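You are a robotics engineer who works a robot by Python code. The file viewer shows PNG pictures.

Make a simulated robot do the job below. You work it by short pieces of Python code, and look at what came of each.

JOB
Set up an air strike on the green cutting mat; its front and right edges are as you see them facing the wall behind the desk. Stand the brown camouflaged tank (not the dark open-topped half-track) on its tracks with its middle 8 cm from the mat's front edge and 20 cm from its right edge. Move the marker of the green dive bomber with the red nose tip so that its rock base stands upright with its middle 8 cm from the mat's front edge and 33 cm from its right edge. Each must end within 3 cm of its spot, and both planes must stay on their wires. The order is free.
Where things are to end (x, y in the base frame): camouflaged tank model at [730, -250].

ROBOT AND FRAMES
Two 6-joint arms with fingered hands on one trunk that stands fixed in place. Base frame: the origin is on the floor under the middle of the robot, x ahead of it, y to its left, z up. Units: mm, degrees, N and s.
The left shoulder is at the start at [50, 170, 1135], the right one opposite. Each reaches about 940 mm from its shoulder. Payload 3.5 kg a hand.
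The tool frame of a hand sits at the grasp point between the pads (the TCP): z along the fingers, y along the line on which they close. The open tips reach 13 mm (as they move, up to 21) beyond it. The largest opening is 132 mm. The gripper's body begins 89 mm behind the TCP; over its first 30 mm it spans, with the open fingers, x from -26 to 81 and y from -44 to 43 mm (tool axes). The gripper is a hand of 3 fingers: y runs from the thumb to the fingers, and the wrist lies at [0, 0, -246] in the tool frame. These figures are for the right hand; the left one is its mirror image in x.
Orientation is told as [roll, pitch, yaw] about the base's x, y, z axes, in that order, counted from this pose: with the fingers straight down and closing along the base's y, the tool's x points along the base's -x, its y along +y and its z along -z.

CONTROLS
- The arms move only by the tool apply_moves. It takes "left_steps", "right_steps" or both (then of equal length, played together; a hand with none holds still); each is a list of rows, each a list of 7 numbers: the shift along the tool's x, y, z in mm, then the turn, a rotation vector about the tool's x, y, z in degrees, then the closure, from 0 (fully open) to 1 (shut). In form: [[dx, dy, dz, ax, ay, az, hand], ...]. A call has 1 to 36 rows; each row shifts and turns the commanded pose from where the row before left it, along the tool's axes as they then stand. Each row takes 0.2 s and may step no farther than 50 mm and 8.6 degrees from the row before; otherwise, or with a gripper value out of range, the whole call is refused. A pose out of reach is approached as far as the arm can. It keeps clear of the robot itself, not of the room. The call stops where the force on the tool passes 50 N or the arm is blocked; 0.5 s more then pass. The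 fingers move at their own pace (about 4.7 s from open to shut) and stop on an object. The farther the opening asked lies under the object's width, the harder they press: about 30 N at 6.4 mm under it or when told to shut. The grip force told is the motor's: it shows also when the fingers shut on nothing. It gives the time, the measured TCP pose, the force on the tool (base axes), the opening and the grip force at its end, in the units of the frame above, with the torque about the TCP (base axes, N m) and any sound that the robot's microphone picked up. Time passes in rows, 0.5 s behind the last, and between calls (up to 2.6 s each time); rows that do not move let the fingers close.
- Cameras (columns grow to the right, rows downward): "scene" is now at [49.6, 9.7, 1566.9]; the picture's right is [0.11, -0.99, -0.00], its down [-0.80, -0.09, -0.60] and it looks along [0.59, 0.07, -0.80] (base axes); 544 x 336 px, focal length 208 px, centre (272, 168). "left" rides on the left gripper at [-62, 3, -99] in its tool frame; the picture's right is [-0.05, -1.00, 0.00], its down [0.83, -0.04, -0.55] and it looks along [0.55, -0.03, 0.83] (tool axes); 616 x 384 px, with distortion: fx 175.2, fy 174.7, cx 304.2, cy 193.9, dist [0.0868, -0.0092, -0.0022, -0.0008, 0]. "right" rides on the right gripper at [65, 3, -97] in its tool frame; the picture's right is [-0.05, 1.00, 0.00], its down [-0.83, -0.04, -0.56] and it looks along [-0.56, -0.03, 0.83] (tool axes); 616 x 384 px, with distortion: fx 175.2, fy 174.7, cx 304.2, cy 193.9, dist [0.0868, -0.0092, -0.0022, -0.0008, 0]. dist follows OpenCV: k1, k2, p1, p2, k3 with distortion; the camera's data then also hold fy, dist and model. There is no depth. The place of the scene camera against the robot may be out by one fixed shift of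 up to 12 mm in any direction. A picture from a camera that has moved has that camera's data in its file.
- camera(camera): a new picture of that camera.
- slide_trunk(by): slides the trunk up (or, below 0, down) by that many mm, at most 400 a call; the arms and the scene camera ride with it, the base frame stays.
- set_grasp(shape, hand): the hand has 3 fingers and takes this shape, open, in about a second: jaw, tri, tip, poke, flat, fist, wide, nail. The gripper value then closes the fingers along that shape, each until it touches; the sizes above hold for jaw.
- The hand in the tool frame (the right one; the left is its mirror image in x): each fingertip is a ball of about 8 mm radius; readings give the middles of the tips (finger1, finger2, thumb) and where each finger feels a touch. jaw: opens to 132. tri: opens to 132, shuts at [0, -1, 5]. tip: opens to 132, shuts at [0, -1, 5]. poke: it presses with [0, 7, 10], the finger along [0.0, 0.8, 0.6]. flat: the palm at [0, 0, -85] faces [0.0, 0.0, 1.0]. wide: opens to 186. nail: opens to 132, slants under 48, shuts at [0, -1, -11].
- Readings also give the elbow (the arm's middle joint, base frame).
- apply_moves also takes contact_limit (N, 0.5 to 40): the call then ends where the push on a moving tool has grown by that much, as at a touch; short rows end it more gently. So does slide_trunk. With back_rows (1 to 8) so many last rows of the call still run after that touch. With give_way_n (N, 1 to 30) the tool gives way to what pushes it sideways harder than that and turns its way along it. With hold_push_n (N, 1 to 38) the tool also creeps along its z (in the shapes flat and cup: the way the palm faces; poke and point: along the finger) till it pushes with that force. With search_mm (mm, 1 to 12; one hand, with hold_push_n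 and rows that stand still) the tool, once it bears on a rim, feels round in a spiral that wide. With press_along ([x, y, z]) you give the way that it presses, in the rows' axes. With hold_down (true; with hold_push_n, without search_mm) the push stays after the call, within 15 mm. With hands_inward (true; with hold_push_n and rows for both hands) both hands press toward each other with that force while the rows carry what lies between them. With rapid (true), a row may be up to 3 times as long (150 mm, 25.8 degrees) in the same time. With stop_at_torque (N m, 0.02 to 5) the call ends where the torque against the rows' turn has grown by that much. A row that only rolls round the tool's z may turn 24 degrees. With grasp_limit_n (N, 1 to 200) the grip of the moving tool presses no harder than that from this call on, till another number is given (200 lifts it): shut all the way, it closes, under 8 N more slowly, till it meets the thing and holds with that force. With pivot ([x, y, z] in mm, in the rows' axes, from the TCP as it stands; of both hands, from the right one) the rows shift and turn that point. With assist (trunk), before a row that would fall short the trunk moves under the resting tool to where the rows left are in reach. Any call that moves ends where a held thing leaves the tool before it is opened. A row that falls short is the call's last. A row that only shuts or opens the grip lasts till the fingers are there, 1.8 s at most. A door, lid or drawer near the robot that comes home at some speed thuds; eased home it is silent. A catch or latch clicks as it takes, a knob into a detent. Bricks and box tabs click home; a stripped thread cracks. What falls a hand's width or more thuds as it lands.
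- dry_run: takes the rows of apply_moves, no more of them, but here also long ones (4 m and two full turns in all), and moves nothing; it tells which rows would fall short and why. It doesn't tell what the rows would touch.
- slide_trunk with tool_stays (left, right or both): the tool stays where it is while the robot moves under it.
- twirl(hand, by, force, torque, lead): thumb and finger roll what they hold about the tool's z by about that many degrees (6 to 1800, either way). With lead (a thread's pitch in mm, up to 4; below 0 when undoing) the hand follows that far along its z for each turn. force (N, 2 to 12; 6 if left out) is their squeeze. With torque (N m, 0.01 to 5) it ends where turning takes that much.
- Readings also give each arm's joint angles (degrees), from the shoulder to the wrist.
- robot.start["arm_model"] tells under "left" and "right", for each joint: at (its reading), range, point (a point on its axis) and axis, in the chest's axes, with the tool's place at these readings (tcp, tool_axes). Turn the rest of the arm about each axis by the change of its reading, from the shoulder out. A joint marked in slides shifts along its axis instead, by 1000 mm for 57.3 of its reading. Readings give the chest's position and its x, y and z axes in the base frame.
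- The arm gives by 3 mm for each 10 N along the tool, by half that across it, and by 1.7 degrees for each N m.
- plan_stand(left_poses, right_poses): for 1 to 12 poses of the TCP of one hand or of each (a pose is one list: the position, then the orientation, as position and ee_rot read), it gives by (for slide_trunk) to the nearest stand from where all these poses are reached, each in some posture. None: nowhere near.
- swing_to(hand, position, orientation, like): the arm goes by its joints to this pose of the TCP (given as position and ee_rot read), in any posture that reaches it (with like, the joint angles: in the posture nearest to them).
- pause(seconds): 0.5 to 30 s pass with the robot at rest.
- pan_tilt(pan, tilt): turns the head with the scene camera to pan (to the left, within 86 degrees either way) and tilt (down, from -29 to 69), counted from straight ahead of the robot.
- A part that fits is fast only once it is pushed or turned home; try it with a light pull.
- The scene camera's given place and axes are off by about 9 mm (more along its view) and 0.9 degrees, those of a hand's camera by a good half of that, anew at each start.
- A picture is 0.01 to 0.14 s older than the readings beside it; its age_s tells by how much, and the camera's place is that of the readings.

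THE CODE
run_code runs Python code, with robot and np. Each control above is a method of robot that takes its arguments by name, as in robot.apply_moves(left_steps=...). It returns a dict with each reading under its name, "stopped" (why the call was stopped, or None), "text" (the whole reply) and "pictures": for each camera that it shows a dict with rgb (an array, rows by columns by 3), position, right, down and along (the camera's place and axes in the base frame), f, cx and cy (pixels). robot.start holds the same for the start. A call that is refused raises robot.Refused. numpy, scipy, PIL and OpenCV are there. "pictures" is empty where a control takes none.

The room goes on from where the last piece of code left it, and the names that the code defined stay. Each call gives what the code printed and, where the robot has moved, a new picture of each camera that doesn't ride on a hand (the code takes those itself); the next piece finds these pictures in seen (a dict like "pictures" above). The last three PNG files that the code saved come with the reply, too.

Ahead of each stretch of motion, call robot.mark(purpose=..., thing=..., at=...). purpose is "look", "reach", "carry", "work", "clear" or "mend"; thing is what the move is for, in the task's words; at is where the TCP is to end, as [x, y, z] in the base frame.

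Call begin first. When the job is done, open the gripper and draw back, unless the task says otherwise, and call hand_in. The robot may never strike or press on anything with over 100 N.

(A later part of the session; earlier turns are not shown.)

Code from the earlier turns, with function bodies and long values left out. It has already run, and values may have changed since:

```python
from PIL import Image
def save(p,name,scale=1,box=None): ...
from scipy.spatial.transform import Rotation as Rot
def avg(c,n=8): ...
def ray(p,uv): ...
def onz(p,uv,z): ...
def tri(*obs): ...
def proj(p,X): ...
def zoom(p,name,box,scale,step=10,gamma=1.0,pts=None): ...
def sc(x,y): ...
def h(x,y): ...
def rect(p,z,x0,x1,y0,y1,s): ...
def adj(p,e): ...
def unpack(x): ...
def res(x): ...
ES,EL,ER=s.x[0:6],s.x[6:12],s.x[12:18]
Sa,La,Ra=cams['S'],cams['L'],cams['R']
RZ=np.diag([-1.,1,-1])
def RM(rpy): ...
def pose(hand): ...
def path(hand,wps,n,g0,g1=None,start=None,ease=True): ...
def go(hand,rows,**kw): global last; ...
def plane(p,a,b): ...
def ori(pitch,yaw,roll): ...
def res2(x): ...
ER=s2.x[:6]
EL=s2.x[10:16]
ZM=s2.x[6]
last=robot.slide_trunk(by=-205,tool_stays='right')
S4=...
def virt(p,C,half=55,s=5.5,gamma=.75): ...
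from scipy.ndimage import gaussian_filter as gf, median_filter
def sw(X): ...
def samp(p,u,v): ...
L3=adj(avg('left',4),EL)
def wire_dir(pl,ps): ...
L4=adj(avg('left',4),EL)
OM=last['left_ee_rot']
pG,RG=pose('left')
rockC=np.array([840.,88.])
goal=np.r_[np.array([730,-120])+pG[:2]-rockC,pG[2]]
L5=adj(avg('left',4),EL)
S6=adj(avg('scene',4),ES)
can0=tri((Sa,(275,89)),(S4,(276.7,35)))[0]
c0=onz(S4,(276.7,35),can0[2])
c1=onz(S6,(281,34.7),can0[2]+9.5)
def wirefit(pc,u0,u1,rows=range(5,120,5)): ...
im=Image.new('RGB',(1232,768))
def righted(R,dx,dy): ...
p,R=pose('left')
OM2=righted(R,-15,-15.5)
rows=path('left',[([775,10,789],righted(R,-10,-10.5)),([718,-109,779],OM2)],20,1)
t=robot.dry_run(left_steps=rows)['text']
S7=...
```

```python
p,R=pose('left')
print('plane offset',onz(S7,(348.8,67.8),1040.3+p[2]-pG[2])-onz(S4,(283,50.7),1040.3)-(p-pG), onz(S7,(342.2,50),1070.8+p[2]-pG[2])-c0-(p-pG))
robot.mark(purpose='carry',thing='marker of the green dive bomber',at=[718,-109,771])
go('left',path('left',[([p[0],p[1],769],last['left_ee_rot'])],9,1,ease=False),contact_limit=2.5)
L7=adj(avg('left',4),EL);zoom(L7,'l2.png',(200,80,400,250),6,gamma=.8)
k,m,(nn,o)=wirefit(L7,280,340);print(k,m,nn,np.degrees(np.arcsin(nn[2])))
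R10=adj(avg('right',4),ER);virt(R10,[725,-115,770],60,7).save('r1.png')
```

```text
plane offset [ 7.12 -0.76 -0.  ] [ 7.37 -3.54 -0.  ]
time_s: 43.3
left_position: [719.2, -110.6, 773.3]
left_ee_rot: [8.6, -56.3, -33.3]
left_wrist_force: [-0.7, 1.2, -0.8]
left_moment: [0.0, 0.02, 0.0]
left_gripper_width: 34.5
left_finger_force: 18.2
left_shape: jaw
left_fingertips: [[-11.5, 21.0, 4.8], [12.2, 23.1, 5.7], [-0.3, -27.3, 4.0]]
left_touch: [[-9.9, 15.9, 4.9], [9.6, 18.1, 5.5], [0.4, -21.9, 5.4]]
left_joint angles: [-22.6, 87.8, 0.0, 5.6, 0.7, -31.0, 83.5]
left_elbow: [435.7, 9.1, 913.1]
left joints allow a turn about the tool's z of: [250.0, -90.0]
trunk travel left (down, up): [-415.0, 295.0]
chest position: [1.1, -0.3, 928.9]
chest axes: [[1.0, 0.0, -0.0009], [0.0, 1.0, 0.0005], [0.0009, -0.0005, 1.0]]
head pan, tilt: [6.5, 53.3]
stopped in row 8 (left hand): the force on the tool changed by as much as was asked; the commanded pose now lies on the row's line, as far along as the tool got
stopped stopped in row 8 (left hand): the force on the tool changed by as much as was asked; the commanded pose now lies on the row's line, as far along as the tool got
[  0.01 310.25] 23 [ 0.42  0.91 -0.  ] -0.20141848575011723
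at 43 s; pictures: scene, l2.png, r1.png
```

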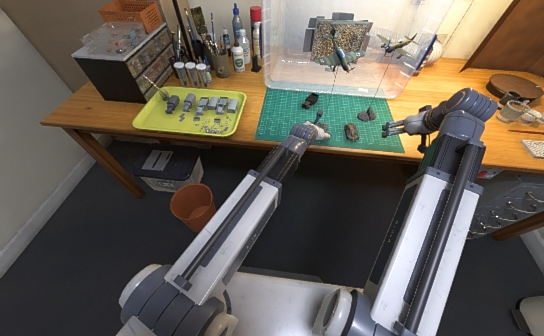

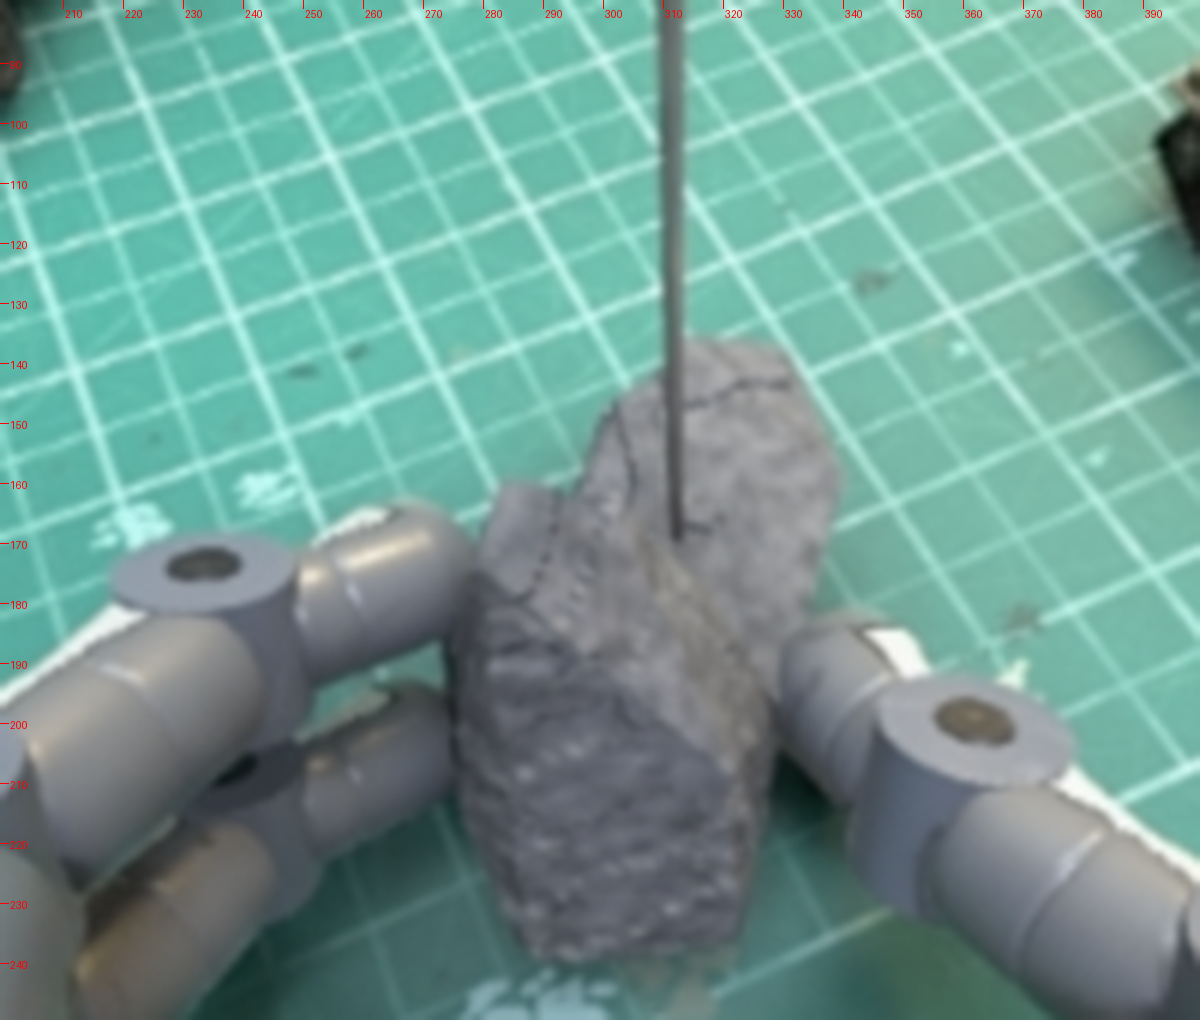

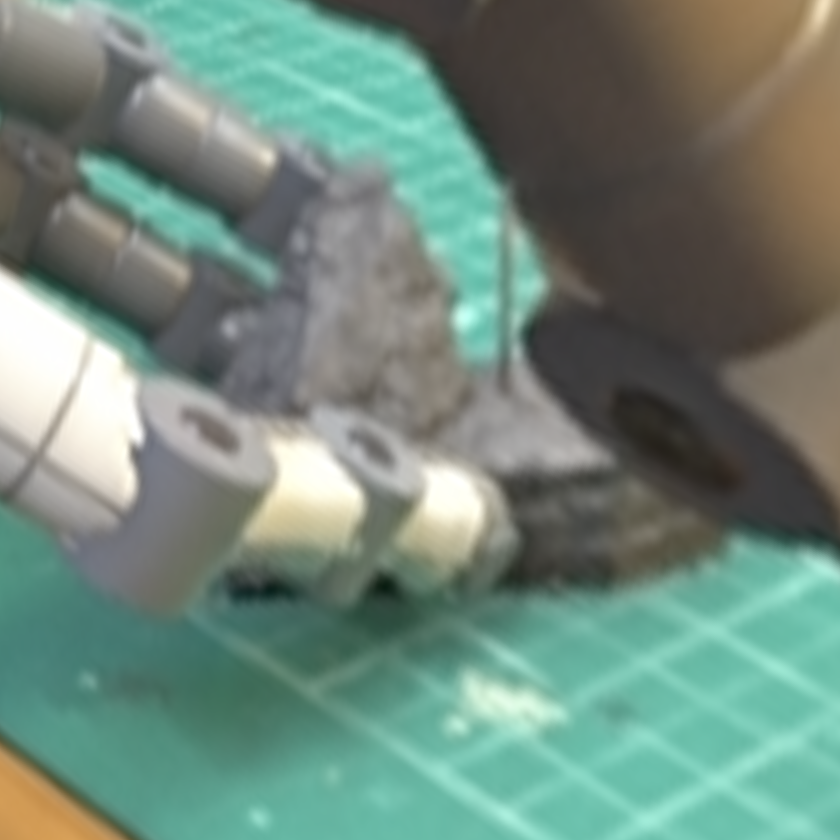

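```python
last=robot.pause(seconds=0.8)
print('\n'.join(l for l in last['text'].split('\n') if l.startswith('left')))
```

```text
left_position: [719.3, -110.8, 773.3]
left_ee_rot: [8.5, -56.3, -33.3]
left_wrist_force: [-0.9, 0.1, -0.5]
left_mean force: [-0.1, 0.22, -0.71]
left_moment: [-0.02, 0.01, 0.01]
left_gripper_width: 34.5
left_finger_force: 17.9
left_shape: jaw
left_fingertips: [[-11.5, 21.0, 4.8], [12.2, 23.1, 5.7], [-0.3, -27.3, 4.0]]
left_touch: [[-10.4, 16.2, 6.0], [9.8, 18.3, 6.3], [1.3, -21.7, 4.7]]
left_joint angles: [-22.6, 87.8, 0.0, 5.6, 0.7, -31.0, 83.5]
left_elbow: [435.7, 9.1, 913.1]
at 44 s; pictures: scene
```

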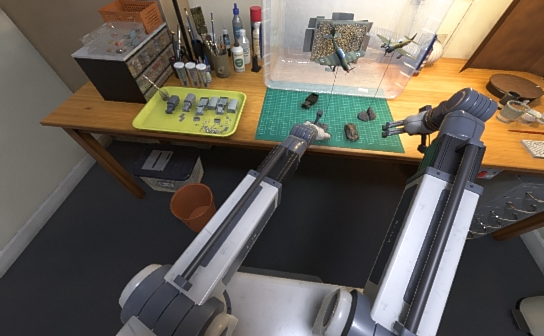

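```python
p,R=pose('left');d=R.T@np.array([0,0,-.55])
robot.mark(purpose='carry',thing='marker of the green dive bomber',at=[719.3,-110.8,772.2])
go('left',[[*map(float,d),0,0,0,1]]*2,grasp_limit_n=7)
robot.mark(purpose='clear',thing='marker of the green dive bomber',at=[719.3,-110.8,772.2])
go('left',[[0,0,0,0,0,0,g] for g in (.74,.71,.68,.65,.61,.57,.53,.5)])
L8=adj(avg('left',4),EL);save(L8,'l1.png',2)
k,m,(nn,o)=wirefit(L8,280,340);print(k,m,nn,np.degrees(np.arcsin(nn[2])))
```

```text
time_s: 44.9
left_position: [718.8, -110.4, 773.2]
left_ee_rot: [8.5, -56.3, -33.3]
left_wrist_force: [0.7, -1.0, 1.0]
left_moment: [-0.05, -0.01, 0.01]
left_gripper_width: 34.5
left_finger_force: 7.9
left_shape: jaw
left_fingertips: [[-11.5, 21.0, 4.8], [12.2, 23.1, 5.7], [-0.3, -27.3, 4.0]]
left_touch: [[-10.1, 16.2, 4.5], [10.1, 17.8, 6.2], [0.7, -21.9, 6.0]]
left_joint angles: [-22.6, 87.7, 0.0, 5.6, 0.9, -30.9, 83.3]
left_elbow: [435.7, 10.7, 913.6]
left joints allow a turn about the tool's z of: [250.0, -90.0]
trunk travel left (down, up): [-415.0, 295.0]
chest position: [1.1, -0.4, 929.0]
chest axes: [[1.0, 0.0, -0.0008], [0.0, 1.0, 0.0005], [0.0008, -0.0005, 1.0]]
head pan, tilt: [6.5, 53.3]
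stopped None
time_s: 47.8
left_position: [718.0, -109.4, 771.2]
left_ee_rot: [8.5, -56.3, -33.2]
left_wrist_force: [0.0, 0.8, 0.1]
left_mean force: [-0.31, -0.13, 0.63]
left_moment: [0.0, 0.01, 0.01]
left_gripper_width: 65.5
left_finger_force: 0.1
left_shape: jaw
left_fingertips: [[-11.4, 41.3, 5.2], [11.8, 40.4, 5.2], [0.0, -41.9, 4.3]]
left_joint angles: [-22.6, 87.6, 0.0, 5.7, 0.8, -30.8, 83.4]
left_elbow: [434.2, 9.5, 913.1]
left joints allow a turn about the tool's z of: [250.0, -90.0]
trunk travel left (down, up): [-415.0, 295.0]
chest position: [1.1, -0.4, 928.9]
chest axes: [[1.0, 0.0, -0.0009], [0.0, 1.0, 0.0005], [0.0009, -0.0005, 1.0]]
head pan, tilt: [6.5, 53.3]
stopped None
[ -0.   313.32] 23 [ 0.43  0.9  -0.  ] -0.19414787353693785
at 48 s; pictures: scene, l1.png
```

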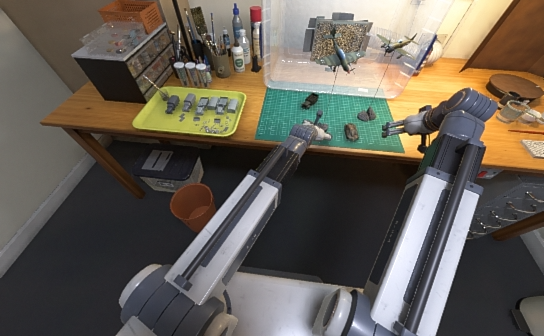

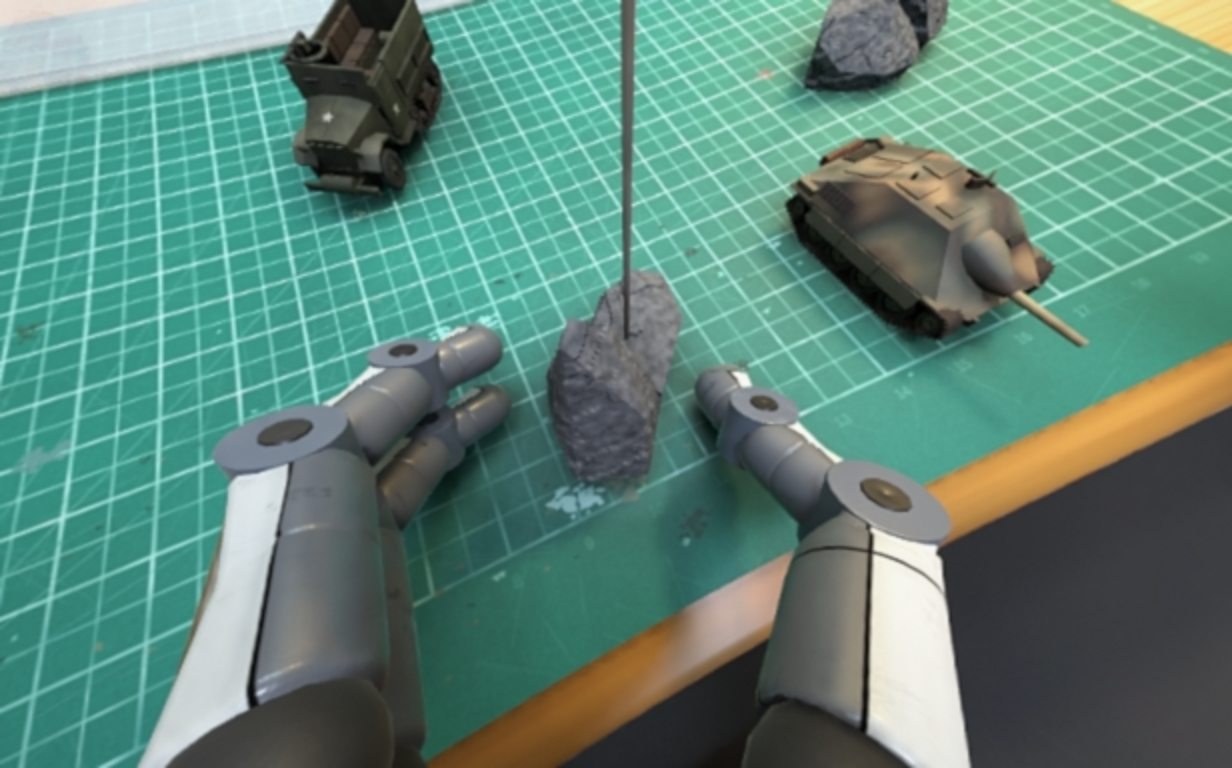

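```python
p,R=pose('left')
robot.mark(purpose='clear',thing='marker of the green dive bomber',at=[615,-25,855])
rows=path('left',[(p-55*R[:,2],last['left_ee_rot']),([615,-25,855],ori(44,-24,2))],12,.5,.15)
t=robot.dry_run(left_steps=rows)['text'];print(t)
if 'every row' in t:
    go('left',rows)
    L9=adj(avg('left',6),EL);S8=adj(avg('scene',8),ES);R11=adj(avg('right',6),ER)
    zoom(S8,'s0.png',(245,5,425,160),6.5)
    rect(L9,ZM,620,980,-470,20,2.4).save('l0.png')
    rect(R11,ZM,620,980,-470,20,2.4).save('r0.png')
```

```text
every row is in reach
left fingertips at the last pose, as now bent (base frame): [[643.0, 7.0, 861.0], [627.0, 14.0, 845.0], [601.0, -64.0, 851.0]]
time_s: 50.7
left_position: [615.0, -26.0, 855.1]
left_ee_rot: [2.8, -44.0, -26.2]
left_wrist_force: [0.5, 0.6, -0.4]
left_moment: [-0.02, -0.02, 0.05]
left_gripper_width: 113.0
left_finger_force: 0.0
left_shape: jaw
left_fingertips: [[-12.7, 64.4, 6.2], [11.6, 63.5, 6.0], [-0.2, -64.5, 3.9]]
left_joint angles: [-17.7, 103.7, 0.0, 1.1, 3.8, -59.6, 82.0]
left_elbow: [363.9, 69.0, 1011.6]
left joints allow a turn about the tool's z of: [250.0, -90.0]
trunk travel left (down, up): [-415.0, 295.0]
chest position: [1.0, -0.3, 928.9]
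chest axes: [[1.0, 0.0, -0.0008], [0.0, 1.0, 0.0004], [0.0008, -0.0004, 1.0]]
head pan, tilt: [6.5, 53.3]
stopped None
at 51 s; pictures: scene, s0.png, l0.png, r0.png
```

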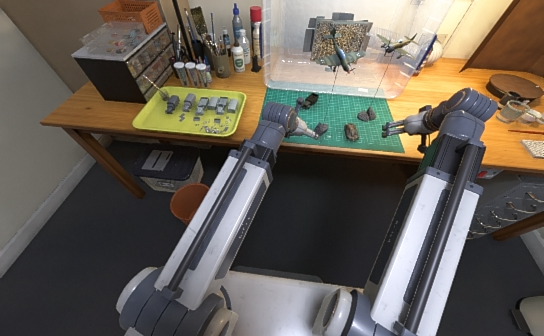

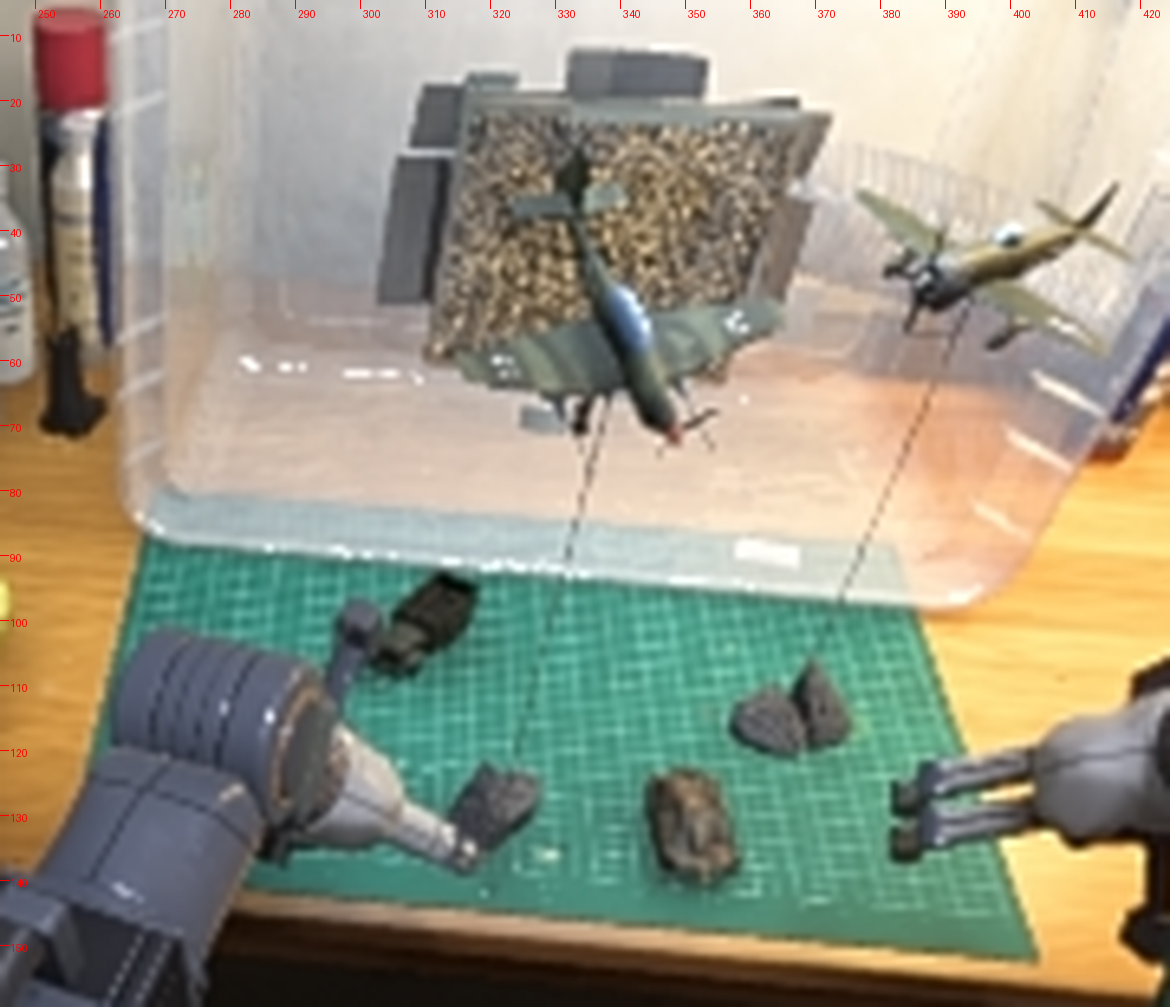

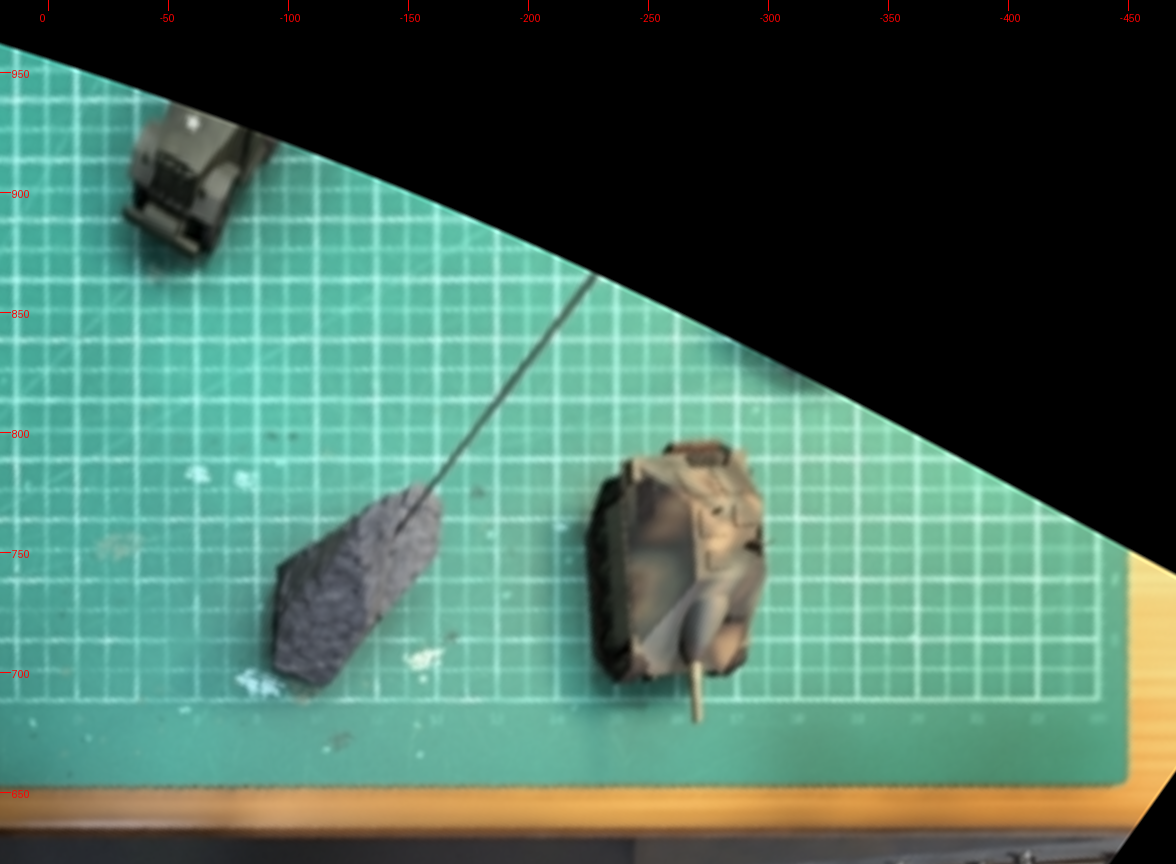

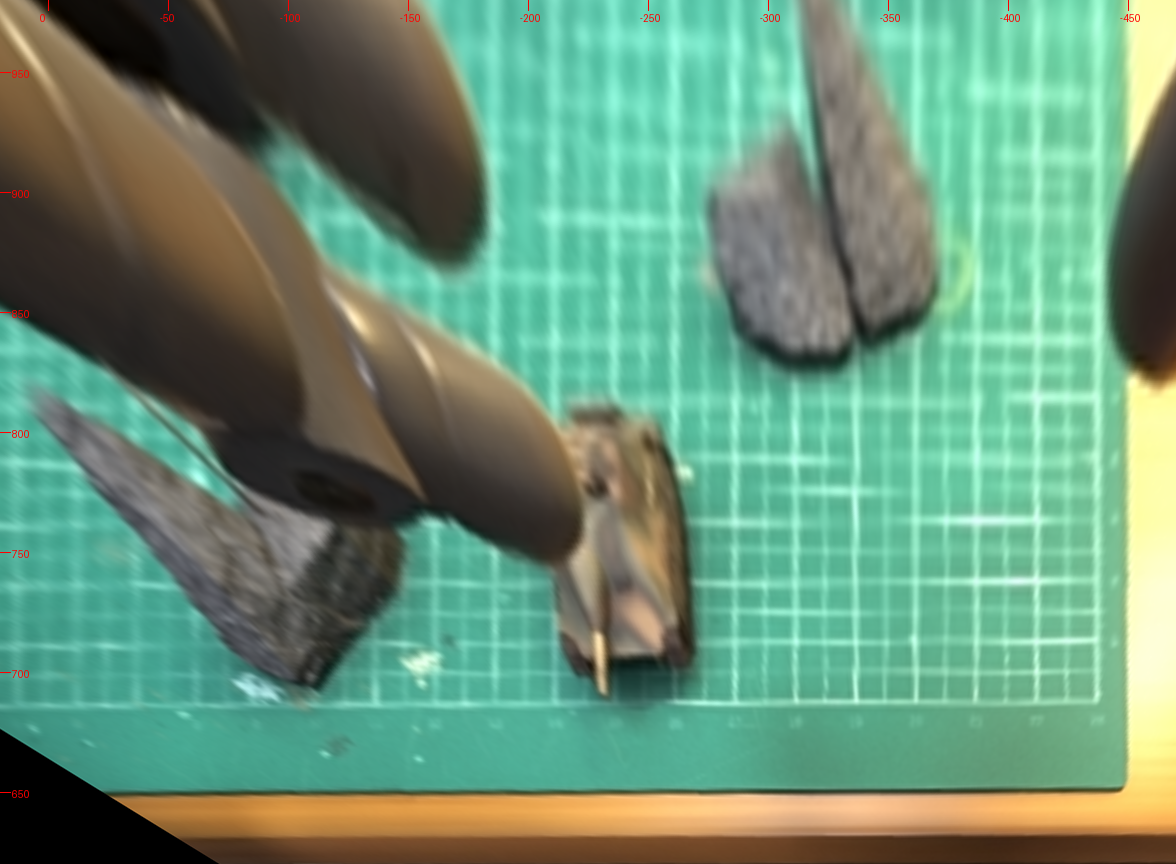

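Request:
hand_in()

```text
Handed in.
```

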